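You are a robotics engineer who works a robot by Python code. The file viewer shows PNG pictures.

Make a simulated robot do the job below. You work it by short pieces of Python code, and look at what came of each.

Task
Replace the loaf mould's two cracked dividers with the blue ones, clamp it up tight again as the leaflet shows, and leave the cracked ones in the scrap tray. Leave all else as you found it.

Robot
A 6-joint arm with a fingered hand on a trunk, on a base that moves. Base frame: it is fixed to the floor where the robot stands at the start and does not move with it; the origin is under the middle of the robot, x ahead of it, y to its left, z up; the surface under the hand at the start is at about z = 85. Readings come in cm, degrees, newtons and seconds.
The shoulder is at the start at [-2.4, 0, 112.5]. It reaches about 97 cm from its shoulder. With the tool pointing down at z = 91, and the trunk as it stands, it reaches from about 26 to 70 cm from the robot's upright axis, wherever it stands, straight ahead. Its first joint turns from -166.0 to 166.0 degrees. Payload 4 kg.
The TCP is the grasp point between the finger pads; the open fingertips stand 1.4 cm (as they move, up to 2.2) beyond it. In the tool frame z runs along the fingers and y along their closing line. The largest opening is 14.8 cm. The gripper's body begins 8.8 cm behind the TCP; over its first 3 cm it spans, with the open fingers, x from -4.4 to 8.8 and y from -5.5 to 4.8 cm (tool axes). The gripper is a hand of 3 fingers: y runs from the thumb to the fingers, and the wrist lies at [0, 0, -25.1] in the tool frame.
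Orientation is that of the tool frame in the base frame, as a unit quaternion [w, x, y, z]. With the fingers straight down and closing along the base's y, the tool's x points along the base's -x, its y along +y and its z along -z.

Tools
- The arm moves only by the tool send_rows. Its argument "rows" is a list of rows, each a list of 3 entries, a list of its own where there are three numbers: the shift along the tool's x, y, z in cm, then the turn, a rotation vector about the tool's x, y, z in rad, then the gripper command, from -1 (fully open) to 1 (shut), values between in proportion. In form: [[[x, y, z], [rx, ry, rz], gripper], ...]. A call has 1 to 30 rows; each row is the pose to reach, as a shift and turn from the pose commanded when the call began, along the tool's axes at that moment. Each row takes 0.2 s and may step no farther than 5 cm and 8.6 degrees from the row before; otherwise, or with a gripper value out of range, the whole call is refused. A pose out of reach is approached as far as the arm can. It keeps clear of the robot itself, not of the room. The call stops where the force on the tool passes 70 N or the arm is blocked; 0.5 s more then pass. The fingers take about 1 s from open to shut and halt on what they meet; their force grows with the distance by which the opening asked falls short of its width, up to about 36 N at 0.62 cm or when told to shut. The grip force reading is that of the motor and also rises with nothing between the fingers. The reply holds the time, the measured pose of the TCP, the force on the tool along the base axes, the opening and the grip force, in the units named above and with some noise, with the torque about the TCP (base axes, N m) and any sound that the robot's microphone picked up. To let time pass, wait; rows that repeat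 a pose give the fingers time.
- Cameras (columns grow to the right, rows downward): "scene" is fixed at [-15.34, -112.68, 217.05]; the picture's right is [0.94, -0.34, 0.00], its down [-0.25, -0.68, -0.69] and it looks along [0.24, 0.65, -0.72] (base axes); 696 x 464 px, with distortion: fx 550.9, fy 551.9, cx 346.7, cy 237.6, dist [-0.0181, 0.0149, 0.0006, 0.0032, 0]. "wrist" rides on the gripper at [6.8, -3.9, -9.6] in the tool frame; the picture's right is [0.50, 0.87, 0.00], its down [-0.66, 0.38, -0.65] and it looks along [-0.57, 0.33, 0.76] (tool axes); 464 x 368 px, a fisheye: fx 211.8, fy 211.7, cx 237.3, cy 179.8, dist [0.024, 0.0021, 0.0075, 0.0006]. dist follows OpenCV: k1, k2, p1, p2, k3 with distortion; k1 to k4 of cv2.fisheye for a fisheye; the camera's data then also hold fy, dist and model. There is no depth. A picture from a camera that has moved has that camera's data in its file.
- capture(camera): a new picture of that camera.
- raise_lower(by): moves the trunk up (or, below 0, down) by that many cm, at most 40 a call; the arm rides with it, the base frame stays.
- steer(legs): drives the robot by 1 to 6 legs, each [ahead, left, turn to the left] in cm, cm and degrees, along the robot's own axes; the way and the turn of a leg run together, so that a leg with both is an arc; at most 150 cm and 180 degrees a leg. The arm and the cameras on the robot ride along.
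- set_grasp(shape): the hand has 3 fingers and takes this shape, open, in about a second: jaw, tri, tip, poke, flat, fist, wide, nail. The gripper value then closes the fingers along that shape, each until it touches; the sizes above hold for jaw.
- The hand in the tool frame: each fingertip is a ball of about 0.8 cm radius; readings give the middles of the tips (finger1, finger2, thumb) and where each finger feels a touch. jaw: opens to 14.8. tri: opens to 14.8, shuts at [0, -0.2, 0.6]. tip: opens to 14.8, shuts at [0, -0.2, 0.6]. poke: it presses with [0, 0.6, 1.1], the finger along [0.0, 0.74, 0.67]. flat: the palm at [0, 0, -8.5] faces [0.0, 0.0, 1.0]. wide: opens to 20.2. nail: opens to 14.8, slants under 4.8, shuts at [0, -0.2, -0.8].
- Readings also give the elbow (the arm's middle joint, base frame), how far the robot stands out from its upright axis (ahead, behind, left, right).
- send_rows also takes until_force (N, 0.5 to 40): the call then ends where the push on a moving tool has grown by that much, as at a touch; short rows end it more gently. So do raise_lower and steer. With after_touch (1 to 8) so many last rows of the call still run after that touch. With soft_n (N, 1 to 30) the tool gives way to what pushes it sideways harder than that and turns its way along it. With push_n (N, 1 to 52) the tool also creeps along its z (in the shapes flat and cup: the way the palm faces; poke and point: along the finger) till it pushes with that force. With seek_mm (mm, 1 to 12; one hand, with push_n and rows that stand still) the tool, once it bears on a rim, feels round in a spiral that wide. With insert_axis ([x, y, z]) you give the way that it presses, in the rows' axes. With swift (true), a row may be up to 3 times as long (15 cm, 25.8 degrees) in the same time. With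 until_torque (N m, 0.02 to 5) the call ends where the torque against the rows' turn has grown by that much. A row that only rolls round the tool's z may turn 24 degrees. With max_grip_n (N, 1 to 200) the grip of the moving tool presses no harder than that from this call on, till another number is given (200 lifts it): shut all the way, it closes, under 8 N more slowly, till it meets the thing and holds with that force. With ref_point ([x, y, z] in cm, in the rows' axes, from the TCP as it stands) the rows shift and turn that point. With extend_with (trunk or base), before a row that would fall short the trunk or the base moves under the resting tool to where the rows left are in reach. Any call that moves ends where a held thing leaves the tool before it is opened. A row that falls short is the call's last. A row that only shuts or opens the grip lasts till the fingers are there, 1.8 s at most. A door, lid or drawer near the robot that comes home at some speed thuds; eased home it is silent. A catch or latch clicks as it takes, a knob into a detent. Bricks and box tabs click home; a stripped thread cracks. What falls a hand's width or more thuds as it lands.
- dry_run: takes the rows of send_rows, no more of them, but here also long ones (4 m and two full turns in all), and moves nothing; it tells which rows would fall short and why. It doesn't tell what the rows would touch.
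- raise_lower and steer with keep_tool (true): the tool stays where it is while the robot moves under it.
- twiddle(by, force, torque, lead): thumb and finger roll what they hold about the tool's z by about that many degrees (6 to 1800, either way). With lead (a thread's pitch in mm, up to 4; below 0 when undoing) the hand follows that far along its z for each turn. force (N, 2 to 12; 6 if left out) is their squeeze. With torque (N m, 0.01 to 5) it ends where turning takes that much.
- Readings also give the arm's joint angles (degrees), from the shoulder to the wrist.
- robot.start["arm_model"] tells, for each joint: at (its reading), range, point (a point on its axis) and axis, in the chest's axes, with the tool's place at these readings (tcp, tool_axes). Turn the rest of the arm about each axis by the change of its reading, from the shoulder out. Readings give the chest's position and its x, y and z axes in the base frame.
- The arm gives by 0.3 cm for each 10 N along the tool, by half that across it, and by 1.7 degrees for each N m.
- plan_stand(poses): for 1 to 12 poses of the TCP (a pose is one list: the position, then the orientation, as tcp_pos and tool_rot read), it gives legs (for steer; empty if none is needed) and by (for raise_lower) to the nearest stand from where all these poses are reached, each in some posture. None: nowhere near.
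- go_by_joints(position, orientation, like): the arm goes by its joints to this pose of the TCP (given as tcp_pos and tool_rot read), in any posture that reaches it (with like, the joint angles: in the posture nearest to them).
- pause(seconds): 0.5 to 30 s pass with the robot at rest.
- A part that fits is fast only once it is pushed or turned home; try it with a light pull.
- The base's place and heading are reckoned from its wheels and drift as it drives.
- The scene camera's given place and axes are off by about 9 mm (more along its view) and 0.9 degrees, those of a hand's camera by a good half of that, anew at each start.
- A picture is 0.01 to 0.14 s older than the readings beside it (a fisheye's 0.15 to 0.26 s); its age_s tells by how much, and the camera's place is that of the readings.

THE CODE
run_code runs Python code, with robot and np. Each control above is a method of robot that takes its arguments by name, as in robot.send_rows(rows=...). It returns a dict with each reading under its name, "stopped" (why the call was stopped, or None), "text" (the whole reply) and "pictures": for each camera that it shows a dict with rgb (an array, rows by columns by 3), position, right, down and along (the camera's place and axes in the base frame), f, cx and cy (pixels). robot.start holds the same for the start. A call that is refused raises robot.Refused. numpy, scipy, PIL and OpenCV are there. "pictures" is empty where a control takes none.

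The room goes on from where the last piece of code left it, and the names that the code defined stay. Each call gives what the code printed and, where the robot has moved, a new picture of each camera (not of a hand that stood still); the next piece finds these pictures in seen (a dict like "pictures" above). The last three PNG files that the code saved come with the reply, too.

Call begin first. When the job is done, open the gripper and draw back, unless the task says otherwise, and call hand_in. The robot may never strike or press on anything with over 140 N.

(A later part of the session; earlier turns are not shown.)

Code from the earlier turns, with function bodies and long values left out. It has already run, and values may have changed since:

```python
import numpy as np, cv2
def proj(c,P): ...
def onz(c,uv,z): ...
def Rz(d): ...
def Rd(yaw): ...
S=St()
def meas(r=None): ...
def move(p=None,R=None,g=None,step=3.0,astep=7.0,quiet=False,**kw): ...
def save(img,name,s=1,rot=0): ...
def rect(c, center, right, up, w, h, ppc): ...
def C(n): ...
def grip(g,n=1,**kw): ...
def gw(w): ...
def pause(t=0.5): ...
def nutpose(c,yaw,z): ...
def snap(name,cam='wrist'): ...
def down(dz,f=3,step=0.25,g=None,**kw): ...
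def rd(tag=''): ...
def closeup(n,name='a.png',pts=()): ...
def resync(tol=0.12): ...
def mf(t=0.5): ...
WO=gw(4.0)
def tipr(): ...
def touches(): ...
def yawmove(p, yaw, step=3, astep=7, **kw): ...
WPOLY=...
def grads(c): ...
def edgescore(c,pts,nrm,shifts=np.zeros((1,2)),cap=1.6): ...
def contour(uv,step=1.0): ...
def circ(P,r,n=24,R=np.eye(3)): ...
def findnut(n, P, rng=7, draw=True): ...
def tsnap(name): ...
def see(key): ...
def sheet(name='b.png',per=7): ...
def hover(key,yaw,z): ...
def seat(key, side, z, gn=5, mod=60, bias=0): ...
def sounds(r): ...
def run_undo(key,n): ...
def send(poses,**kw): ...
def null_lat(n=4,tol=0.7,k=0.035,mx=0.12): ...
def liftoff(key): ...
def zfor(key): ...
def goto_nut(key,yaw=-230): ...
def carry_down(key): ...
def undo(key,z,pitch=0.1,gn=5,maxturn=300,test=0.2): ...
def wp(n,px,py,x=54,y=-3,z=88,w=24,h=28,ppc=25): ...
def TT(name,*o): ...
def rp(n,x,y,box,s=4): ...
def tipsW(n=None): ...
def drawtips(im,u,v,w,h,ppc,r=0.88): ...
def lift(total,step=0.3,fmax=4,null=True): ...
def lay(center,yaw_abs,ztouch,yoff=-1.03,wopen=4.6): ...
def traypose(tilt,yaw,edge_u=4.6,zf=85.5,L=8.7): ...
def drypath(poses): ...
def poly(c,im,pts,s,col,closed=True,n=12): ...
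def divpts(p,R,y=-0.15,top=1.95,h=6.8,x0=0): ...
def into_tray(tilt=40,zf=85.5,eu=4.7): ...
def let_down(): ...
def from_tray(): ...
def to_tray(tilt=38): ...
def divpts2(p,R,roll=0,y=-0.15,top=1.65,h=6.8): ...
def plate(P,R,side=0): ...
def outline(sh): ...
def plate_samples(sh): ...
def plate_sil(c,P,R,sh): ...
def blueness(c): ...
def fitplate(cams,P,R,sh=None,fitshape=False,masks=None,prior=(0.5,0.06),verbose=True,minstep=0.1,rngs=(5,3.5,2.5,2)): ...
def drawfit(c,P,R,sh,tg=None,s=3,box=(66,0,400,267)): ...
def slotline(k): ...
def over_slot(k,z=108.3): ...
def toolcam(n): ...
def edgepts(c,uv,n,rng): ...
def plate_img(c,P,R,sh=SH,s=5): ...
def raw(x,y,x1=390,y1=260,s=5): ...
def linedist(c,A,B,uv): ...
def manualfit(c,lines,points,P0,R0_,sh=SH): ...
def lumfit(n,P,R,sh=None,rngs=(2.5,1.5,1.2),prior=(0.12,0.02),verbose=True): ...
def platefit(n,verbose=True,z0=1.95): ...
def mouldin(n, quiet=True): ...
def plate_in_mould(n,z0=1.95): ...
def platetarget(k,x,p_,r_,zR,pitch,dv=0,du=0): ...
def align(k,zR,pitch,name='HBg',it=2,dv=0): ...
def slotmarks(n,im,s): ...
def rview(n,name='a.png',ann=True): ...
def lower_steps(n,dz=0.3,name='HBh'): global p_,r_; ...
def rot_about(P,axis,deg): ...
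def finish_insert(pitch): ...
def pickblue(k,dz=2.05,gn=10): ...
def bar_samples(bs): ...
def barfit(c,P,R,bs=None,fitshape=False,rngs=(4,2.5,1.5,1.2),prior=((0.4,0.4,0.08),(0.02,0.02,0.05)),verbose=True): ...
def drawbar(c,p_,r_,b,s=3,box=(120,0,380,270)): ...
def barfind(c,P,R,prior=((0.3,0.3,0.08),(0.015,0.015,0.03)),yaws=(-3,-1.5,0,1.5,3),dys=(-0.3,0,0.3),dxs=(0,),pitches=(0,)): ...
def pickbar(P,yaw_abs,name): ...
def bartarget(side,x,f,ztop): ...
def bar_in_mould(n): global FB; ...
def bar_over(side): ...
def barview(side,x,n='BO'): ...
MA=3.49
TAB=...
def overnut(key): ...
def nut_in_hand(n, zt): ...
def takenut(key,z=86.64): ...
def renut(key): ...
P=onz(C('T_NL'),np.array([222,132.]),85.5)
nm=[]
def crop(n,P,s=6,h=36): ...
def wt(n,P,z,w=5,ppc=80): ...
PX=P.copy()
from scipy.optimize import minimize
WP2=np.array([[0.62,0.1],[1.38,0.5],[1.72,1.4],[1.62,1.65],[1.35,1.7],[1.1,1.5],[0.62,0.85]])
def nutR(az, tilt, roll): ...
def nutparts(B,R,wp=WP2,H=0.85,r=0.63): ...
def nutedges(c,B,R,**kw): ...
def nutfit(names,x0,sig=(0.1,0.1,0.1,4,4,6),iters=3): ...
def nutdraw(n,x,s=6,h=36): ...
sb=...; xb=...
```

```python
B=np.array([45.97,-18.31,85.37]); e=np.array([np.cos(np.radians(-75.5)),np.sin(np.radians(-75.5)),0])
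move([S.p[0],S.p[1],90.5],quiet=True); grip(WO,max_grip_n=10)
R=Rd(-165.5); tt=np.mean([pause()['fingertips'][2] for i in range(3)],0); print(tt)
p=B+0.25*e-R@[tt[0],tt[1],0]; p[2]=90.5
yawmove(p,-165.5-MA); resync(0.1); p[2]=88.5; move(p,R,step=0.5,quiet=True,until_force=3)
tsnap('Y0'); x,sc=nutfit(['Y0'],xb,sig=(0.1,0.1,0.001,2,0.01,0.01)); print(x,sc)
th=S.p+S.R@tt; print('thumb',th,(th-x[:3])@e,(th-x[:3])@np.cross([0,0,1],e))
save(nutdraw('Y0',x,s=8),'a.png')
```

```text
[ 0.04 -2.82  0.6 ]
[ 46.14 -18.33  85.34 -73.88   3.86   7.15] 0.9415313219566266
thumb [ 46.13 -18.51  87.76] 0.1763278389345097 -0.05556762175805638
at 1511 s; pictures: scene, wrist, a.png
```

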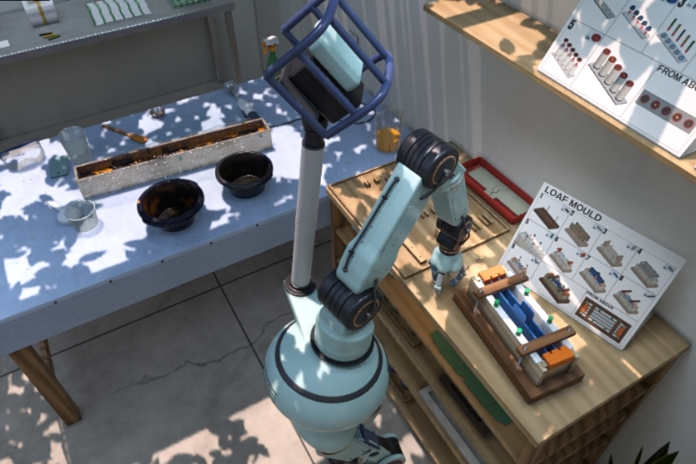

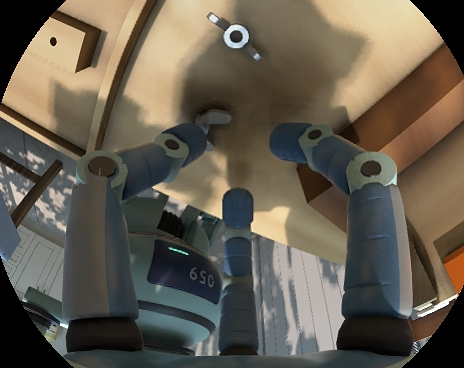

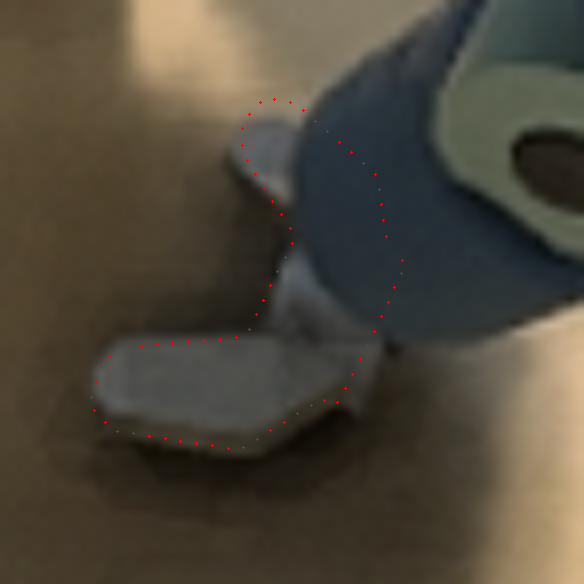

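```python
r=down(1.0,1.6,0.05); print(r['stopped']); mf(1.0); rd('touch')
def tc():
    o=[]
    for i in range(3):
        r=pause(); t=touches()
        if t[2] is not None: o.append(np.array(t[2])-r['fingertips'][2])
    return np.mean(o,0) if o else None
print(tc())
tsnap('Y1'); save(nutdraw('Y1',x,s=8),'a.png')
```

```text
stopped in row 15: the force on the tool changed by as much as was asked; the commanded pose now lies on the row's line, as far along as the tool got
touch t=1515.4 uvz [-9.69 23.14 87.88] yaw -169.1 F [-0.3, 0.07, 0.67] T [0.0, 0.03, -0.02] w 4.05 ff 0.1 tips [[2.42, 1.45, 0.61], [-2.43, 1.41, 0.66], [0.04, -2.82, 0.6]] touch [None, None, [-0.28, -3.06, 1.44]] stop None []
None
at 1517 s; pictures: scene, wrist, a.png
```

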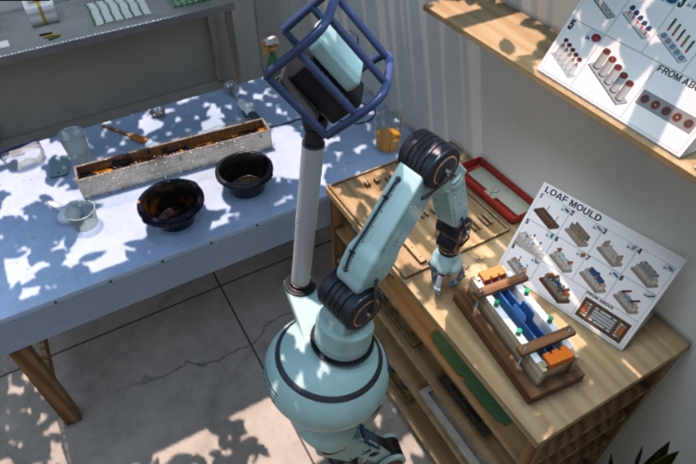

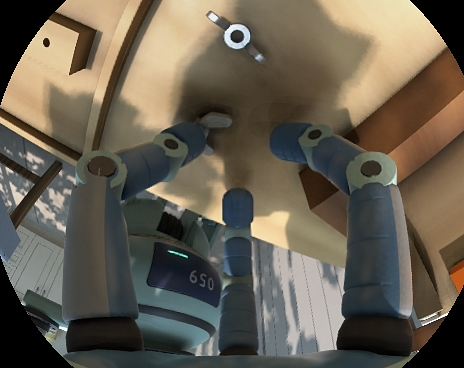

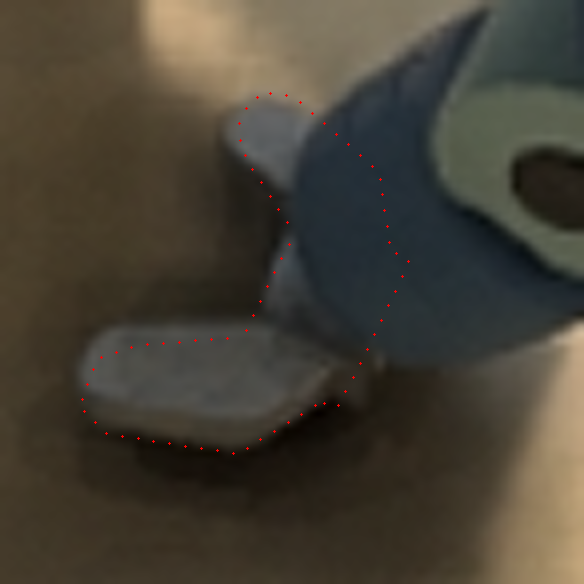

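```python
def tread(n=3):
    F=[];T=[];Z=[]
    for i in range(n):
        r=pause(); F.append(r['mean force']); Z.append(r['tcp_pos']); t=touches()
        if t[2] is not None: T.append(t[2])
    print('F',np.mean(F,0),'pos',np.mean(Z,0),'cmd',S.p,'touch',np.mean(T,0) if T else None,len(T),'tip',r['fingertips'][2]); return np.mean(F,0)
move(S.p-[0,0,0.06],quiet=True); F=tread()
if F[2]<1.2: move(S.p-[0,0,0.05],quiet=True); F=tread()
tsnap('Y1'); save(nutdraw('Y1',x,s=8),'a.png')
```

```text
F [ 0.12  0.06 -0.05] pos [ 46.71 -21.32  87.86] cmd [ 46.71 -21.32  87.8 ] touch None 0 tip [0.01, -2.87, 0.54]
F [-0.05  0.22 -0.01] pos [ 46.62 -21.24  87.72] cmd [ 46.71 -21.32  87.75] touch None 0 tip [-0.07, -2.77, 0.47]
at 1522 s; pictures: scene, wrist, a.png
```

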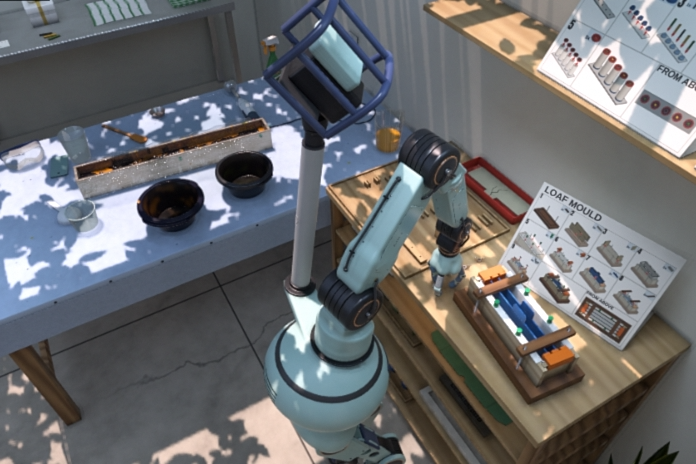

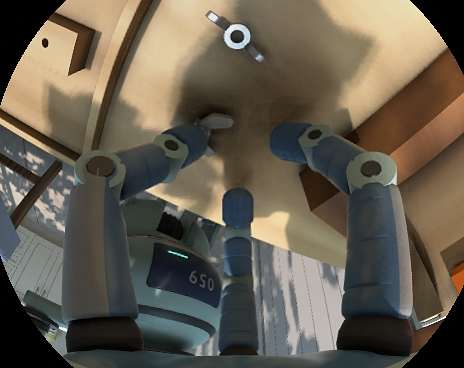

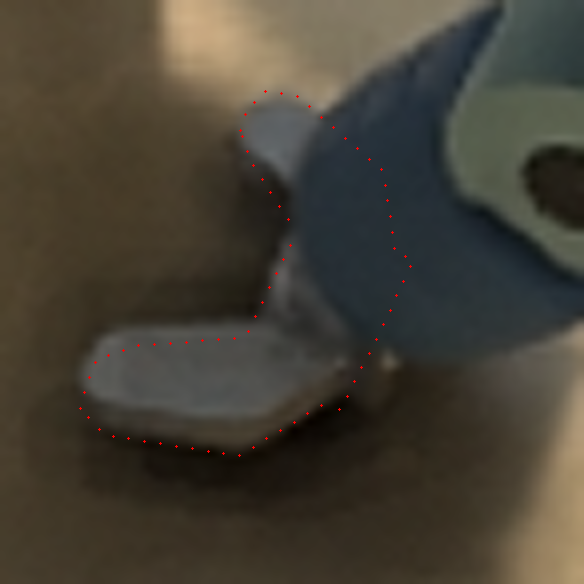

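```python
for i in range(6):
    move(S.p-[0,0,0.05],quiet=True); F=tread(2)
    if F[2]>1.2: break
tsnap('Y1'); save(nutdraw('Y1',x,s=8),'a.png')
```

```text
F [ 0.04 -0.04 -0.03] pos [ 46.62 -21.24  87.72] cmd [ 46.62 -21.24  87.67] touch None 0 tip [-0.07, -2.77, 0.47]
F [-0.24  0.33  2.16] pos [ 46.63 -21.14  87.64] cmd [ 46.62 -21.24  87.62] touch [-0.03 -3.04  1.45] 2 tip [-0.06, -2.8, 0.64]
at 1525 s; pictures: scene, wrist, a.png
```

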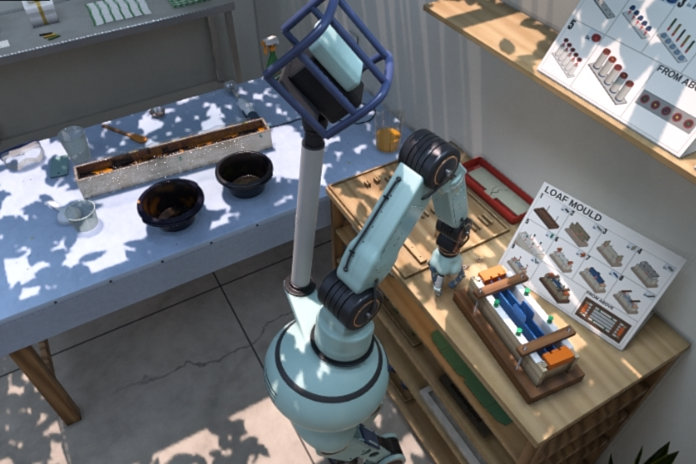

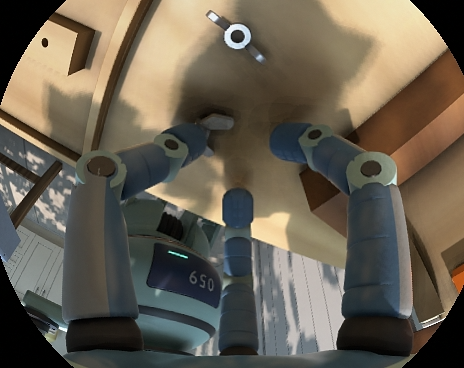

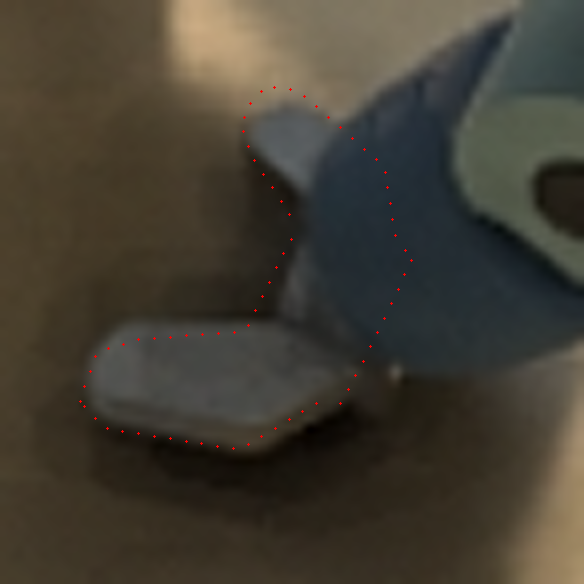

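```python
move(S.p+[0,0,0.35],quiet=True); move(S.p+0.3*e,quiet=True); move(S.p-[0,0,0.25],step=0.1,quiet=True)
for i in range(6):
    move(S.p-[0,0,0.05],quiet=True); F=tread(2)
    if F[2]>1.2: break
IM=[]
def look(tag):
    snap('Y'); c=C('Y'); im=cv2.resize(cv2.getRectSubPix(c['rgb'],(81,81),(207,131)),None,fx=4,fy=4,interpolation=cv2.INTER_CUBIC)[::-1,::-1].copy(); cv2.putText(im,tag,(4,16),0,0.5,(255,255,0),1); IM.append(im)
look('0'); DR=0
def dragstep(d=0.15,dz=0):
    global DR
    move(S.p-d*e+[0,0,dz],step=0.05,quiet=True); DR+=d; F=tread(1)
    if F[2]>3.5: move(S.p+[0,0,0.03],quiet=True); F=tread(1)
    elif F[2]<0.8: move(S.p-[0,0,0.04],quiet=True); F=tread(1)
    look('%.2f'%DR); return F
for i in range(3): dragstep()
save(np.hstack(IM),'a.png')
```

```text
F [-0.14 -0.27  2.09] pos [ 46.7  -21.49  87.79] cmd [ 46.72 -21.44  87.69] touch [-0.04 -2.99  1.51] 2 tip [0.0, -2.81, 0.59]
F [-0.18 -1.11  3.28] pos [ 46.69 -21.44  87.81] cmd [ 46.68 -21.3   87.69] touch [-0.12 -3.    1.54] 1 tip [0.0, -2.81, 0.59]
F [-0.59 -1.19  3.95] pos [ 46.7  -21.25  87.8 ] cmd [ 46.64 -21.15  87.69] touch [-0.13 -3.02  1.6 ] 1 tip [0.0, -2.81, 0.59]
F [-1.34 -1.54  4.15] pos [ 46.7  -21.24  87.81] cmd [ 46.64 -21.15  87.72] touch [-0.13 -3.15  1.53] 1 tip [0.0, -2.81, 0.59]
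F [-0.3  -0.73  3.16] pos [ 46.7  -21.16  87.88] cmd [ 46.6  -21.    87.72] touch [-0.12 -3.01  1.46] 1 tip [0.05, -2.85, 0.59]
at 1537 s; pictures: scene, wrist, a.png
```

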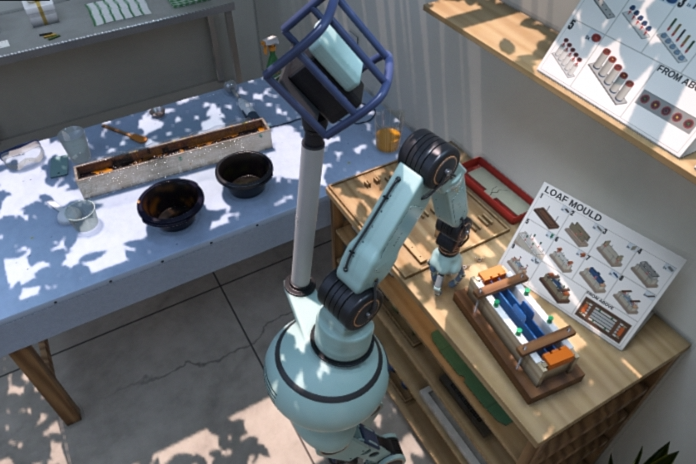

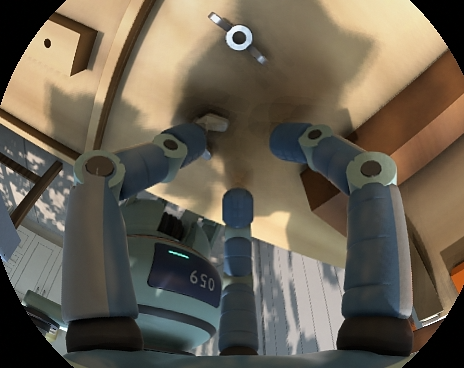

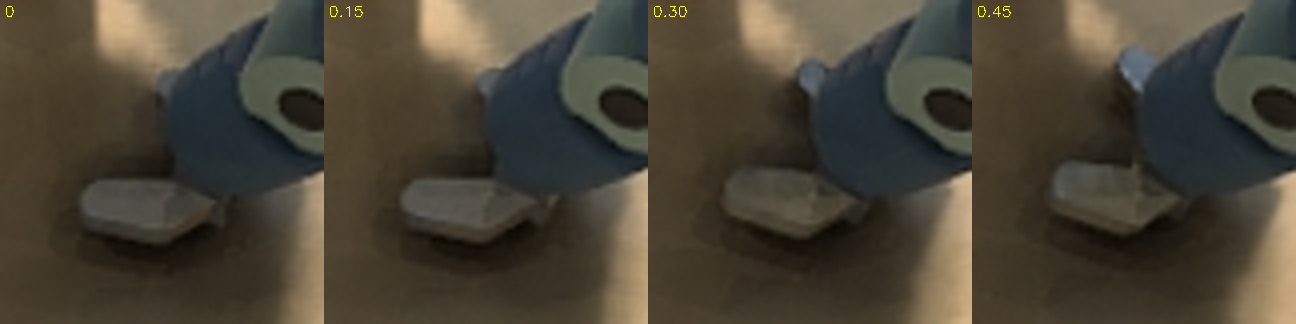

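```python
IM=IM[-1:]
for i in range(3): dragstep()
save(np.hstack(IM),'a.png')
```

```text
F [-1.15  0.34  2.45] pos [ 46.54 -21.02  87.75] cmd [ 46.56 -20.86  87.72] touch [-0.08 -3.1   1.5 ] 1 tip [-0.07, -2.87, 0.61]
F [0.15 0.27 0.41] pos [ 46.61 -20.85  87.8 ] cmd [ 46.53 -20.71  87.72] touch None 0 tip [0.08, -2.89, 0.7]
F [0.3  0.08 0.25] pos [ 46.65 -20.91  87.7 ] cmd [ 46.53 -20.71  87.68] touch None 0 tip [0.08, -2.89, 0.7]
F [ 0.33 -0.05  0.21] pos [ 46.57 -20.6   87.72] cmd [ 46.49 -20.57  87.68] touch None 0 tip [0.08, -2.89, 0.7]
F [-0.09 -0.08  0.08] pos [ 46.57 -20.6   87.72] cmd [ 46.49 -20.57  87.64] touch None 0 tip [0.08, -2.89, 0.7]
at 1545 s; pictures: scene, wrist, a.png
```

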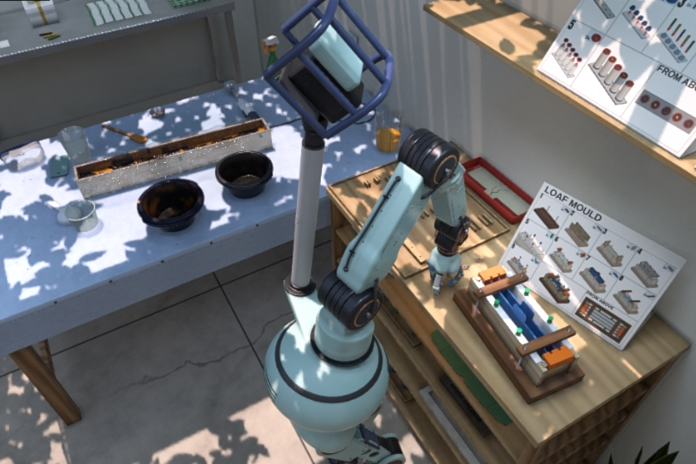

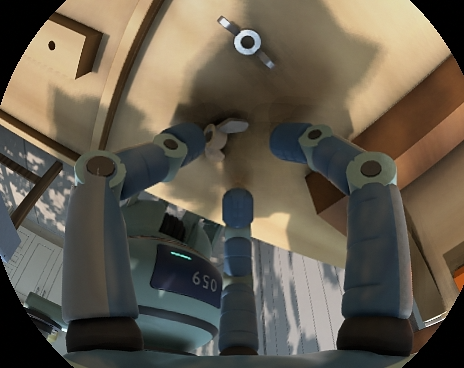

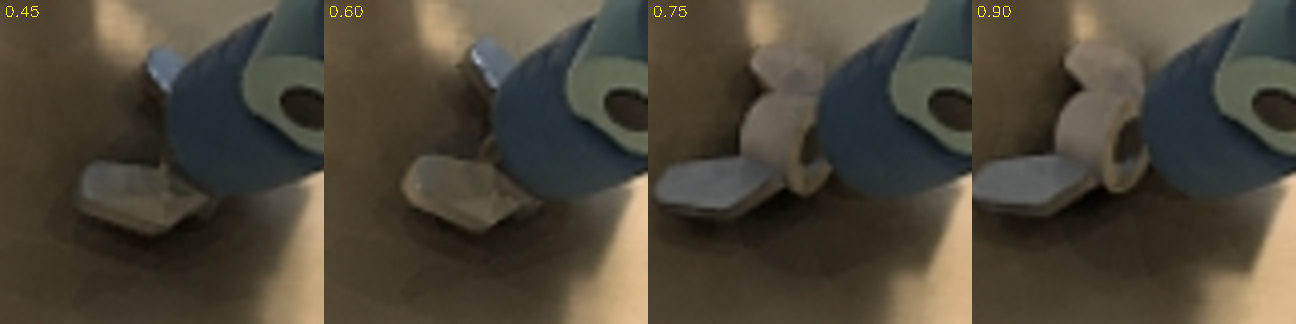

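```python
move(S.p+[0,0,2.0],step=0.5,quiet=True); grip(gw(6)); nm=[]
Pn=B+0.6*e
for ya in (-165,-100,-30):
    yawmove([Pn[0],Pn[1],89.0],ya-MA); n='X2_%d'%ya; tsnap(n); nm.append(n)
res=[nutfit(nm,np.array([45.97,-18.3,85.4,az,0,roll]),iters=2) for az,roll in ((-75,0),(-60,10),(-90,10),(-60,-10))]
for r_ in res: print(r_)
xb=max(res,key=lambda t:t[1])[0]
save(np.hstack([nutdraw(n,xb) for n in nm]),'a.png'); print([q[:,2].min() for q in nutparts(xb[:3],nutR(*xb[3:]))])
```

```text
(array([ 46.2 , -18.62,  85.43, -74.1 , -11.09,   6.85]), np.float64(0.8606522585697798))
(array([ 46.46, -18.64,  85.11, -69.95,  -9.14,  29.22]), np.float64(0.700347529902869))
(array([ 46.4 , -18.23,  85.26, -88.43, -22.51,  18.92]), np.float64(0.655491431048989))
(array([ 46.19, -18.25,  85.24, -64.29,   9.69, -15.95]), np.float64(0.5331927276740657))
[np.float64(84.6499324237582), np.float64(85.13151500326556), np.float64(84.79357144367245)]
at 1553 s; pictures: scene, wrist, a.png
```

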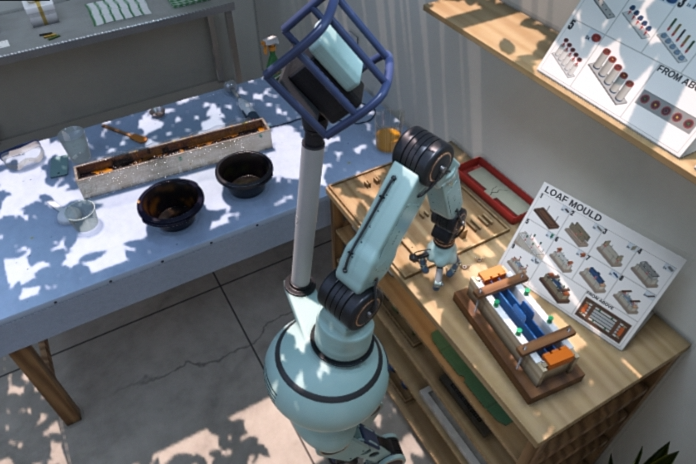

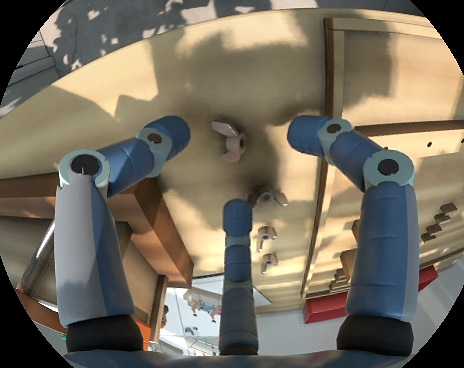

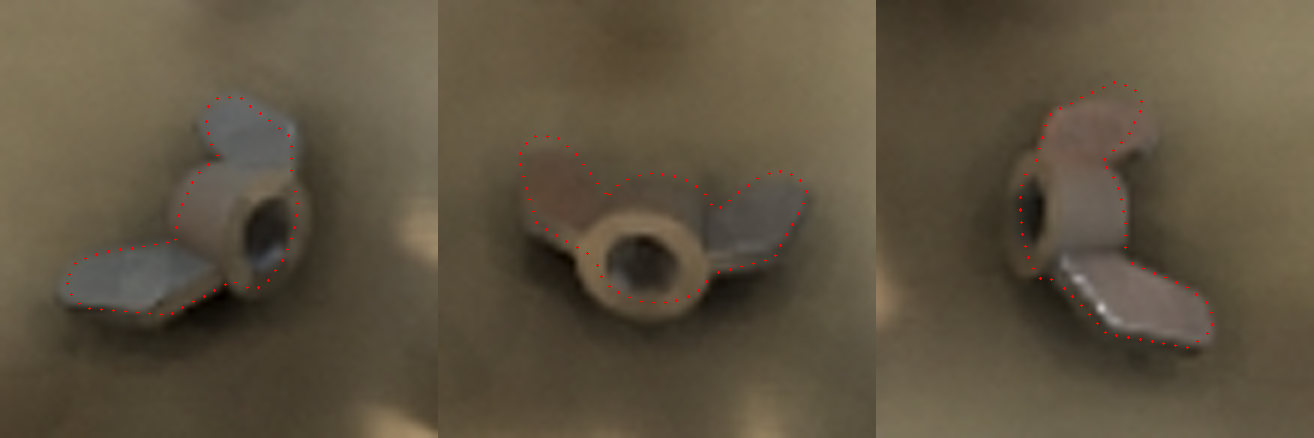

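```python
res=[nutfit(nm,np.array([46.1,-18.5,85.65,az,-28,0]),iters=2) for az in (-75,-82)]
for r_ in res: print(r_)
xb=max(res,key=lambda t:t[1])[0]
save(np.hstack([nutdraw(n,xb) for n in nm]),'a.png'); print([q[np.argmin(q[:,2])] for q in nutparts(xb[:3],nutR(*xb[3:]))])
```

```text
(array([ 46.2 , -18.66,  85.66, -75.5 , -21.64,   1.03]), np.float64(0.8523966390559151))
(array([ 46.18, -18.63,  85.71, -74.3 , -25.91,  -1.19]), np.float64(0.833346436911414))
[array([ 46.35, -19.19,  84.76]), array([ 47.89, -19.81,  84.93]), array([ 45.28, -20.47,  84.89])]
at 1553 s; pictures: a.png
```

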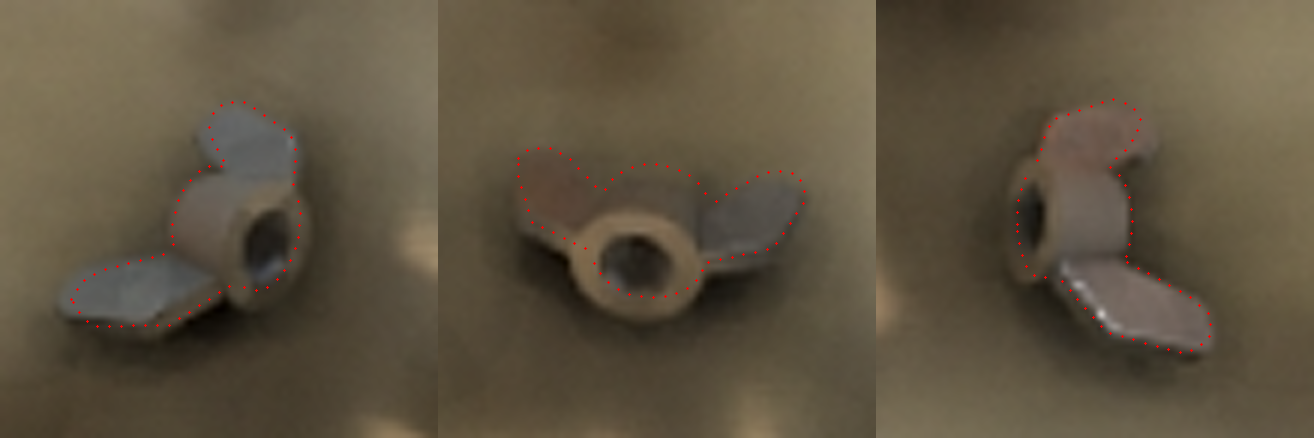

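```python
nmA=['X_27','X_-40','X_-110']; nmB=list(nm); CS={n:C(n) for n in nmA+nmB}
def edges2(c,x,sh):
    H,r,wp=sh; R=nutR(*x[3:]); P,N=nutedges(c,x[:3],R,wp=wp,H=H,r=r)
    if (c['position']-x[:3])@R[:,2]<-1.5:
        for rr in (r,0.32):
            p,n_=contour(proj(c,circ(x[:3],rr,R=R))); P=np.r_[P,p]; N=np.r_[N,n_]
    return P,N
SH=np.array([(a,b) for a in np.arange(-1.5,1.6,0.5) for b in np.arange(-1.5,1.6,0.5)])
def sc2(n,x,sh,ret=False):
    s=edgescore(CS[n],*edges2(CS[n],x,sh),SH,cap=2.5)-0.03*(SH**2).sum(1)
    return SH[np.argmax(s)] if ret else s.max()
WPn=np.array([[0.6,0.25],[1.35,0.62],[1.72,1.55],[1.62,1.82],[1.35,1.85],[1.1,1.65],[0.6,1.0]])
z0=np.r_[45.95,-18.2,85.4,-75,0,7, 46.15,-18.5,85.75,-76,-26,0, 1.0,0.65, WPn.ravel()]
sg=np.r_[[0.08,0.08,0.08,3,4,4]*2,0.06,0.03,[0.07]*14]
unp=lambda z:(z[:6],z[6:12],(z[12],z[13],z[14:].reshape(-1,2)))
def tot(z):
    a,b,sh=unp(z); return sum(sc2(n,a,sh) for n in nmA)+sum(sc2(n,b,sh) for n in nmB)
import time; t0=time.time(); z=z0.copy(); best=tot(z); print(best)
for it in range(7):
    st=1.0 if it<3 else 0.5
    for i in range(len(z)):
        for d in (1,-1):
            zz=z.copy(); zz[i]+=d*st*sg[i]; v=tot(zz)
            if v>best: best,z=v,zz; break
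    print(it,best,time.time()-t0)
    if time.time()-t0>45: break
xa,xb2,SHP=unp(z); print(xa,xb2,SHP)
def dr2(n,x,sh,s=6,h=34):
    c=CS[n]; uv=np.round(proj(c,x[:3]+0.7*nutR(*x[3:])[:,2])); d=sc2(n,x,sh,True); im=cv2.resize(cv2.getRectSubPix(c['rgb'],(2*h+1,2*h+1),(float(uv[0]),float(uv[1]))),None,fx=s,fy=s,interpolation=cv2.INTER_CUBIC)
    for q in edges2(c,x,sh)[0][::2]+d: cv2.circle(im,(int((q[0]-uv[0]+h+.5)*s),int((q[1]-uv[1]+h+.5)*s)),1,(255,0,0),-1)
    return np.ascontiguousarray(im[::-1,::-1])
save(np.vstack([np.hstack([dr2(n,xa,SHP) for n in nmA]),np.hstack([dr2(n,xb2,SHP) for n in nmB])]),'a.png')
for x_ in (xa,xb2): print([q[np.argmin(q[:,2])] for q in nutparts(x_[:3],nutR(*x_[3:]),wp=SHP[2],H=SHP[0],r=SHP[1])])
```

```text
5.972553722977372
0 6.897508453843997 2.610290765762329
1 7.0599832658893735 5.04389500617981
2 7.068428447419819 7.473159551620483
3 7.161102679856268 9.828870058059692
4 7.188335665189807 12.383751153945923
5 7.190044977636929 14.815235137939453
6 7.190044977636929 17.318324089050293
[ 45.95 -18.2   85.32 -75.     4.    11.  ] [ 46.23 -18.54  85.67 -76.   -24.     2.  ] (np.float64(0.94), np.float64(0.68), array([[0.56, 0.07],
       [1.42, 0.62],
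       [1.69, 1.59],
       [1.62, 1.82],
       [1.18, 1.85],
       [1.03, 1.69],
       [0.67, 1.  ]]))
[array([ 45.92, -18.26,  84.64]), array([ 46.53, -18.12,  85.31]), array([ 44.79, -19.18,  84.97])]
[array([ 46.39, -19.1 ,  84.67]), array([ 47.77, -19.86,  84.84]), array([ 45.05, -20.47,  84.76])]
at 1553 s; pictures: a.png
```

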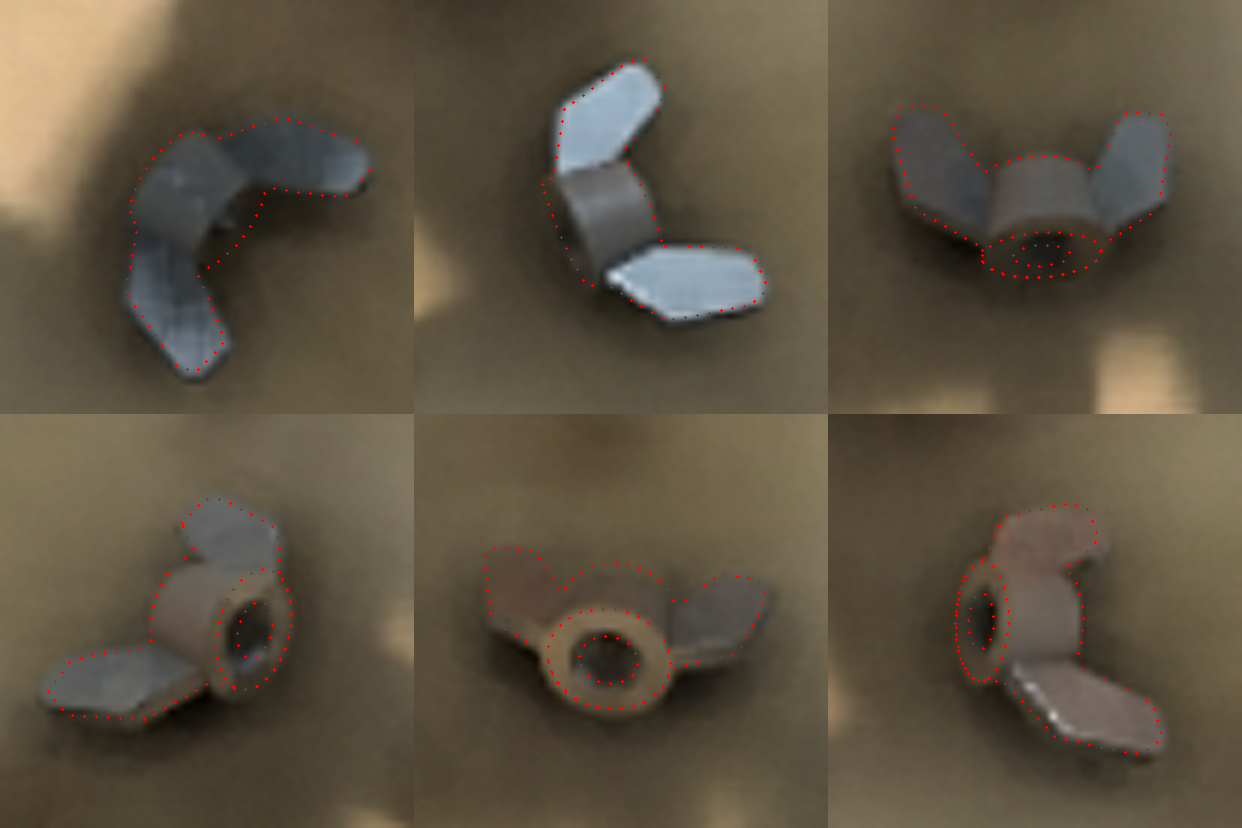

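```python
e=np.array([np.cos(np.radians(-76)),np.sin(np.radians(-76)),0]); Tp=np.array([46.39,-19.10,0])
move([S.p[0],S.p[1],90.3],quiet=True); grip(WO,max_grip_n=10)
R=Rd(-166); p=Tp+0.22*e-R@[-0.05,-3.03,0]; p[2]=90.3
yawmove(p,-166-MA); resync(0.1); p[2]=88.5; move(p,R,step=0.5,quiet=True,until_force=3); tread(2)
r=down(1.0,1.6,0.05); F=tread(2)
for i in range(5):
    if F[2]>1.8: break
    move(S.p-[0,0,0.05],quiet=True); F=tread(1)
IM=[]; look('0'); DR=0
def arcz(s,a=0.6):
    if s<0.56: return np.sqrt(1.358**2-(0.24-s)**2)
    L=np.hypot(a,1.32); return np.sqrt(max(L**2-(a-(s-0.56))**2,0.3))
def arcstep(d=0.15,F0=2.8):
    global DR,F
    fb=np.clip((F[2]-F0)*0.025,-0.05,0.05); p0=S.p.copy()
    send([(p0-d*k*e+[0,0,arcz(DR+d*k)-arcz(DR)+fb*min(1,2*k)],S.R,S.g) for k in (0.25,0.5,0.75,1)]); DR+=d
    print('%.2f'%DR,end=' '); F=tread(1); print('      phi %.0f'%np.degrees(np.arctan2(-F@e,F[2]))); look('%.2f'%DR)
for i in range(7): arcstep()
save(np.vstack([np.hstack(IM[:4]),np.hstack(IM[4:8])]),'a.png')
```

```text
F [0.17 0.17 0.  ] pos [ 47.2  -22.18  88.52] cmd [ 47.22 -22.24  88.5 ] touch None 0 tip [0.06, -2.74, 0.59]
F [0.1  0.1  0.04] pos [ 47.17 -22.17  87.84] cmd [ 47.17 -22.17  87.84] touch None 0 tip [0.06, -2.74, 0.59]
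F [-0.2   0.07  0.17] pos [ 47.17 -22.2   87.8 ] cmd [ 47.17 -22.17  87.79] touch None 0 tip [0.02, -2.9, 0.61]
F [ 0.04 -0.44  1.63] pos [ 47.16 -22.21  87.75] cmd [ 47.17 -22.17  87.74] touch [-0.13 -2.93  1.48] 1 tip [-0.04, -2.82, 0.58]
F [ 0.15 -0.59  2.71] pos [ 47.2  -22.28  87.76] cmd [ 47.17 -22.17  87.69] touch [-0.1  -2.92  1.53] 1 tip [-0.04, -2.82, 0.58]
0.15 F [-0.31  0.29  3.33] pos [ 47.14 -22.09  87.69] cmd [ 47.13 -22.02  87.71] touch [-0.09 -3.09  1.41] 1 tip [0.0, -2.87, 0.45]
      phi 6
0.30 F [ 0.21 -0.28  1.4 ] pos [ 47.08 -22.    87.77] cmd [ 47.1  -21.88  87.72] touch [-0.1  -3.13  1.51] 1 tip [0.0, -2.93, 0.63]
      phi -13
0.45 F [ 0.18 -0.72  2.28] pos [ 47.05 -21.79  87.73] cmd [ 47.06 -21.73  87.67] touch [-0.08 -2.93  1.47] 1 tip [0.01, -2.75, 0.66]
      phi -18
0.60 F [ 0.01 -2.32  5.11] pos [ 46.89 -21.81  87.87] cmd [ 47.02 -21.59  87.65] touch [-0.06 -3.13  1.42] 1 tip [0.0, -2.88, 0.59]
      phi -24
0.75 F [ 0.06 -1.04  6.14] pos [ 47.21 -21.51  87.99] cmd [ 46.99 -21.44  87.76] touch [-0.11 -3.26  1.56] 1 tip [0.02, -3.1, 0.57]
      phi -9
0.90 F [-0.34 -0.12  4.8 ] pos [ 46.94 -21.24  87.99] cmd [ 46.95 -21.3   87.84] touch [-0.03 -3.11  1.5 ] 1 tip [-0.03, -2.86, 0.55]
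      phi -0
1.05 F [0.1  0.01 2.71] pos [ 46.92 -21.09  87.95] cmd [ 46.92 -21.15  87.91] touch [-0.08 -3.16  1.5 ] 1 tip [0.02, -2.95, 0.58]
      phi -0
at 1586 s; pictures: scene, wrist, a.png
```

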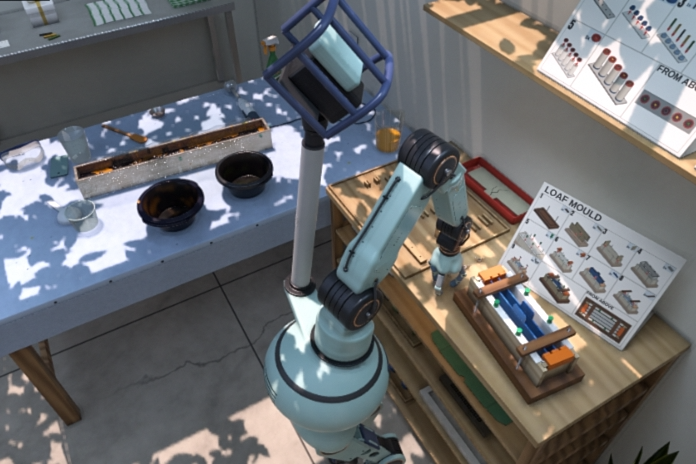

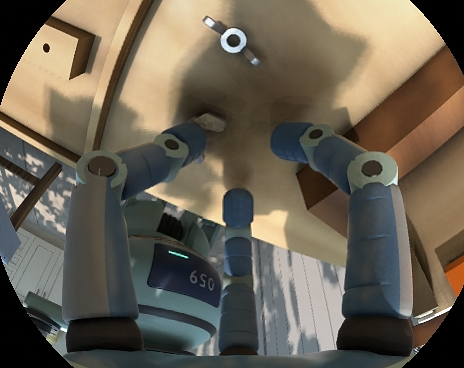

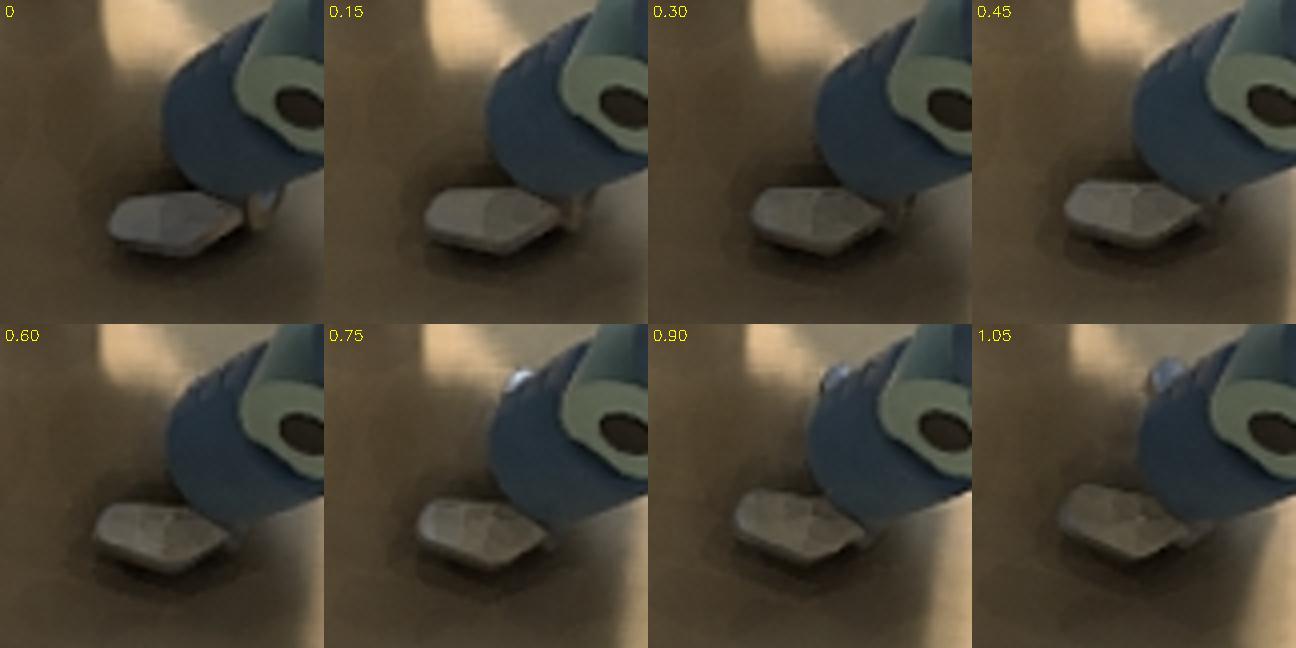

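```python
def arcz(s): return np.sqrt(max(1.45**2-(s-0.98)**2,0.3))
IM=IM[-1:]
for i in range(7):
    arcstep(0.12,2.6)
    if touches()[2] is None and F[2]<0.6: break
while len(IM)<8: IM.append(IM[0]*0)
save(np.vstack([np.hstack(IM[:4]),np.hstack(IM[4:8])]),'a.png')
```

```text
1.17 F [-0.1  -0.14  1.54] pos [ 46.85 -21.11  88.07] cmd [ 46.89 -21.03  87.9 ] touch [-0.06 -3.08  1.49] 1 tip [-0.07, -2.9, 0.56]
      phi -4
1.29 F [-0.25  0.62  1.64] pos [ 46.88 -20.97  87.87] cmd [ 46.86 -20.92  87.86] touch [-0.1  -3.03  1.46] 1 tip [0.06, -2.81, 0.47]
      phi 22
1.41 F [-0.31  0.74  5.23] pos [ 46.88 -20.87  88.01] cmd [ 46.83 -20.8   87.8 ] touch [-0.09 -2.97  1.34] 1 tip [-0.02, -2.94, 0.61]
      phi 9
1.53 F [-0.52  0.21  2.03] pos [ 46.81 -20.68  87.84] cmd [ 46.8  -20.69  87.81] touch [-0.15 -2.86  1.33] 1 tip [-0.04, -2.82, 0.52]
      phi 9
1.65 F [-0.3   1.03  3.47] pos [ 46.83 -20.47  87.84] cmd [ 46.77 -20.57  87.74] touch [-0.12 -2.81  1.3 ] 1 tip [0.07, -2.86, 0.63]
      phi 17
1.77 F [-0.77  0.76  3.12] pos [ 46.81 -20.44  87.84] cmd [ 46.74 -20.45  87.69] touch [-0.13 -2.86  1.28] 1 tip [0.07, -2.86, 0.63]
      phi 16
1.89 F [-0.03  0.37  0.21] pos [ 46.71 -20.34  87.65] cmd [ 46.71 -20.34  87.62] touch None 0 tip [-0.1, -2.94, 0.69]
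      phi 60
at 1601 s; pictures: scene, wrist, a.png
```

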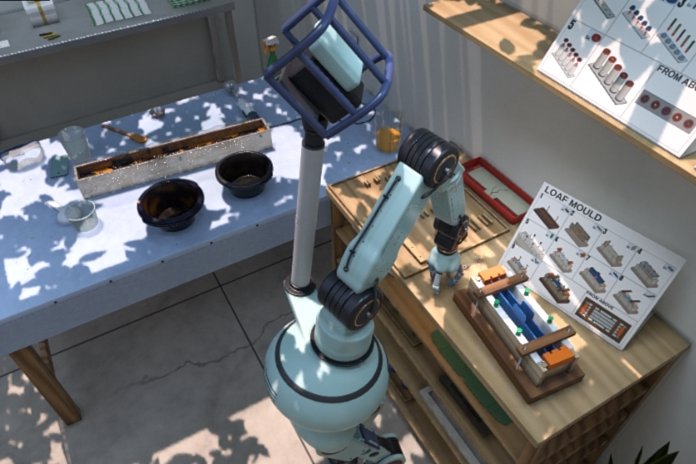

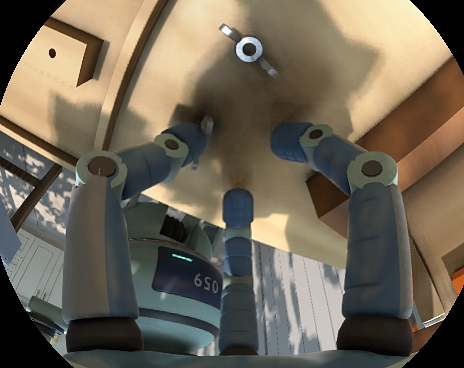

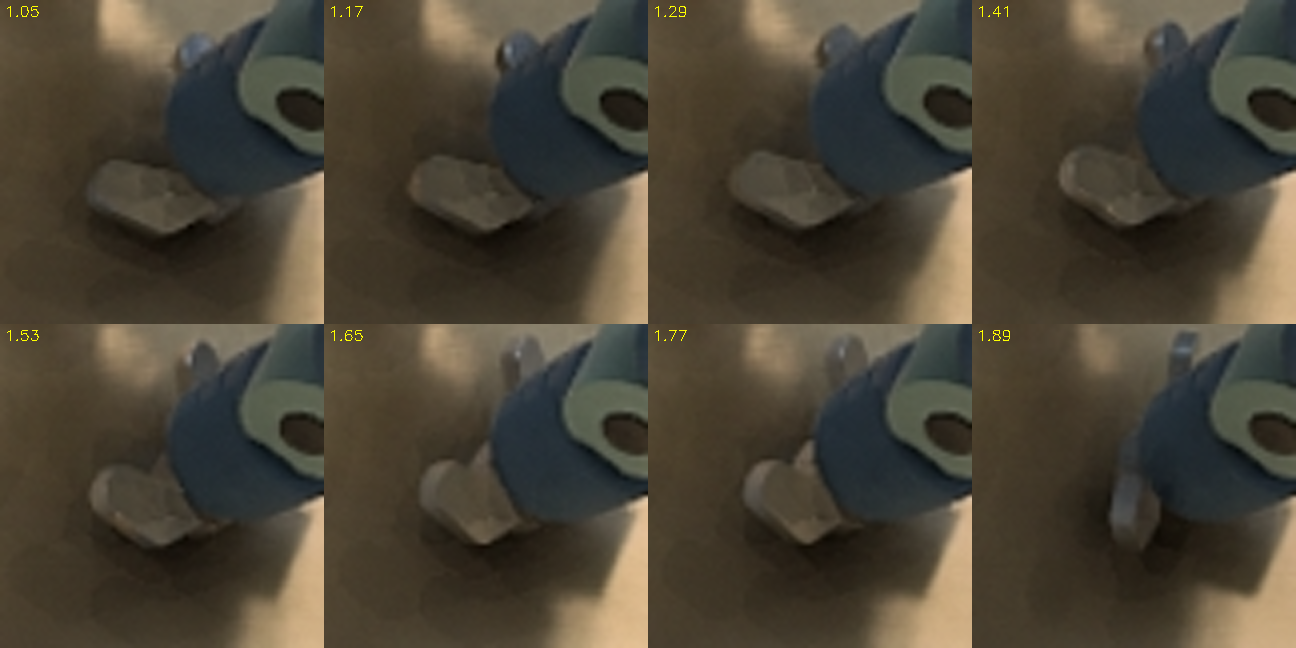

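```python
move(S.p+[0,0,1.8],step=0.3,quiet=True)
ZH=85.62
Pn=np.array([46.0,-17.6,ZH]); TAB['NL']=(Pn,-166.)
move([Pn[0],Pn[1],S.p[2]],quiet=True); move([Pn[0],Pn[1],88.3],step=0.6,quiet=True,until_force=3)
f=renut('NL'); P1=f['P'].copy(); im1=f['im']
ya=TAB['NL'][1]+180; p,R=nutpose(P1,ya,88.6); yawmove(p,ya-MA); TAB['NL']=(P1,ya); move(S.p-[0,0,0.3],quiet=True)
f=renut('NL'); save(np.hstack([im1,f['im']]),'b.png'); print(P1,f['P'])
```

```text
NL [ 46.06 -17.94  85.62] -156.0 1.6893635667174076
NL [ 45.99 -17.92  85.62] 63.0 1.0924955830464973
[ 46.06 -17.94  85.62] [ 45.99 -17.92  85.62]
at 1611 s; pictures: scene, wrist, b.png
```

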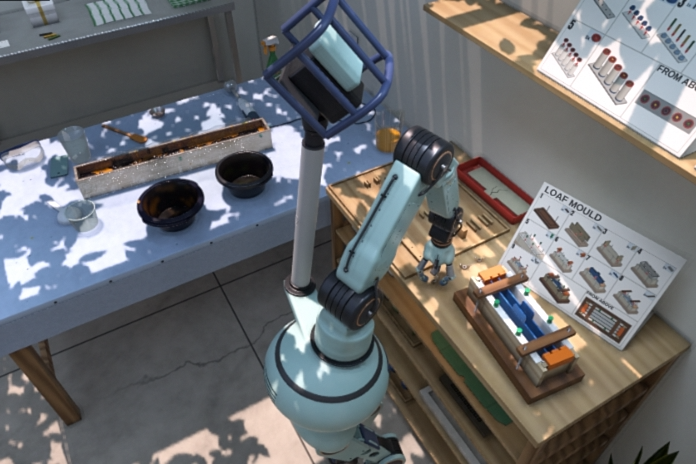

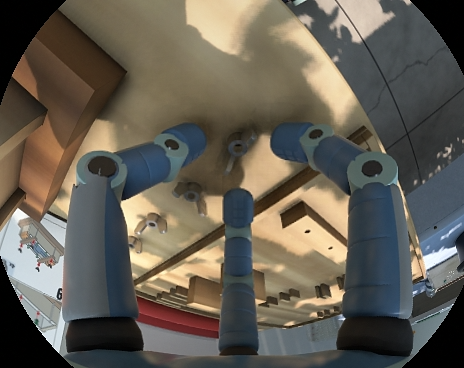

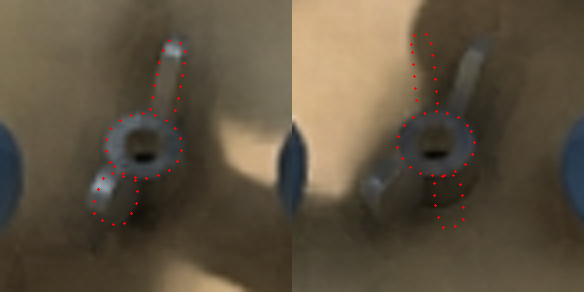

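```python
TAB['NL']=(np.array([46.02,-17.93,ZH]),21.)
def pinchnut(key,gn=4):
    P,ya=TAB[key]; p,R=nutpose(P,ya,87.2); move(p,R,WO,step=0.4,quiet=True,until_force=4); resync(0.06) if False else None
    move(S.p-[0,0,0.5],step=0.15,quiet=True,until_force=4)
    for i in range(12):
        F=mf()
        if F[2]>1.0: break
        move(S.p-[0,0,0.05],quiet=True)
    print('table at',S.p[2],meas()[0],F)
    grip(1.0,max_grip_n=gn); F=mf(1.5); rd('grip'); print(tipr(),F)
    closeup('tmp','a.png')
pinchnut('NL')
```

```text
table at 86.50000000000001 [ 46.1  -17.83  86.62] [0.2  0.15 1.63]
grip t=1619.2 uvz [-10.09  26.64  86.65] yaw 17.8 F [0.53, -0.94, 3.19] T [-0.05, -0.01, 0.0] w 0.83 ff 4.0 tips [[1.01, 0.75, 0.52], [-1.02, 0.82, 0.56], [-0.01, -1.21, 0.61]] touch [[0.8, 0.16, 0.68], [-0.9, 0.15, 0.56], [-0.1, -0.84, 0.88]] stop None []
[1.26 1.31 1.21] [ 0.53 -0.94  3.19]
at 1620 s; pictures: scene, wrist, a.png
```

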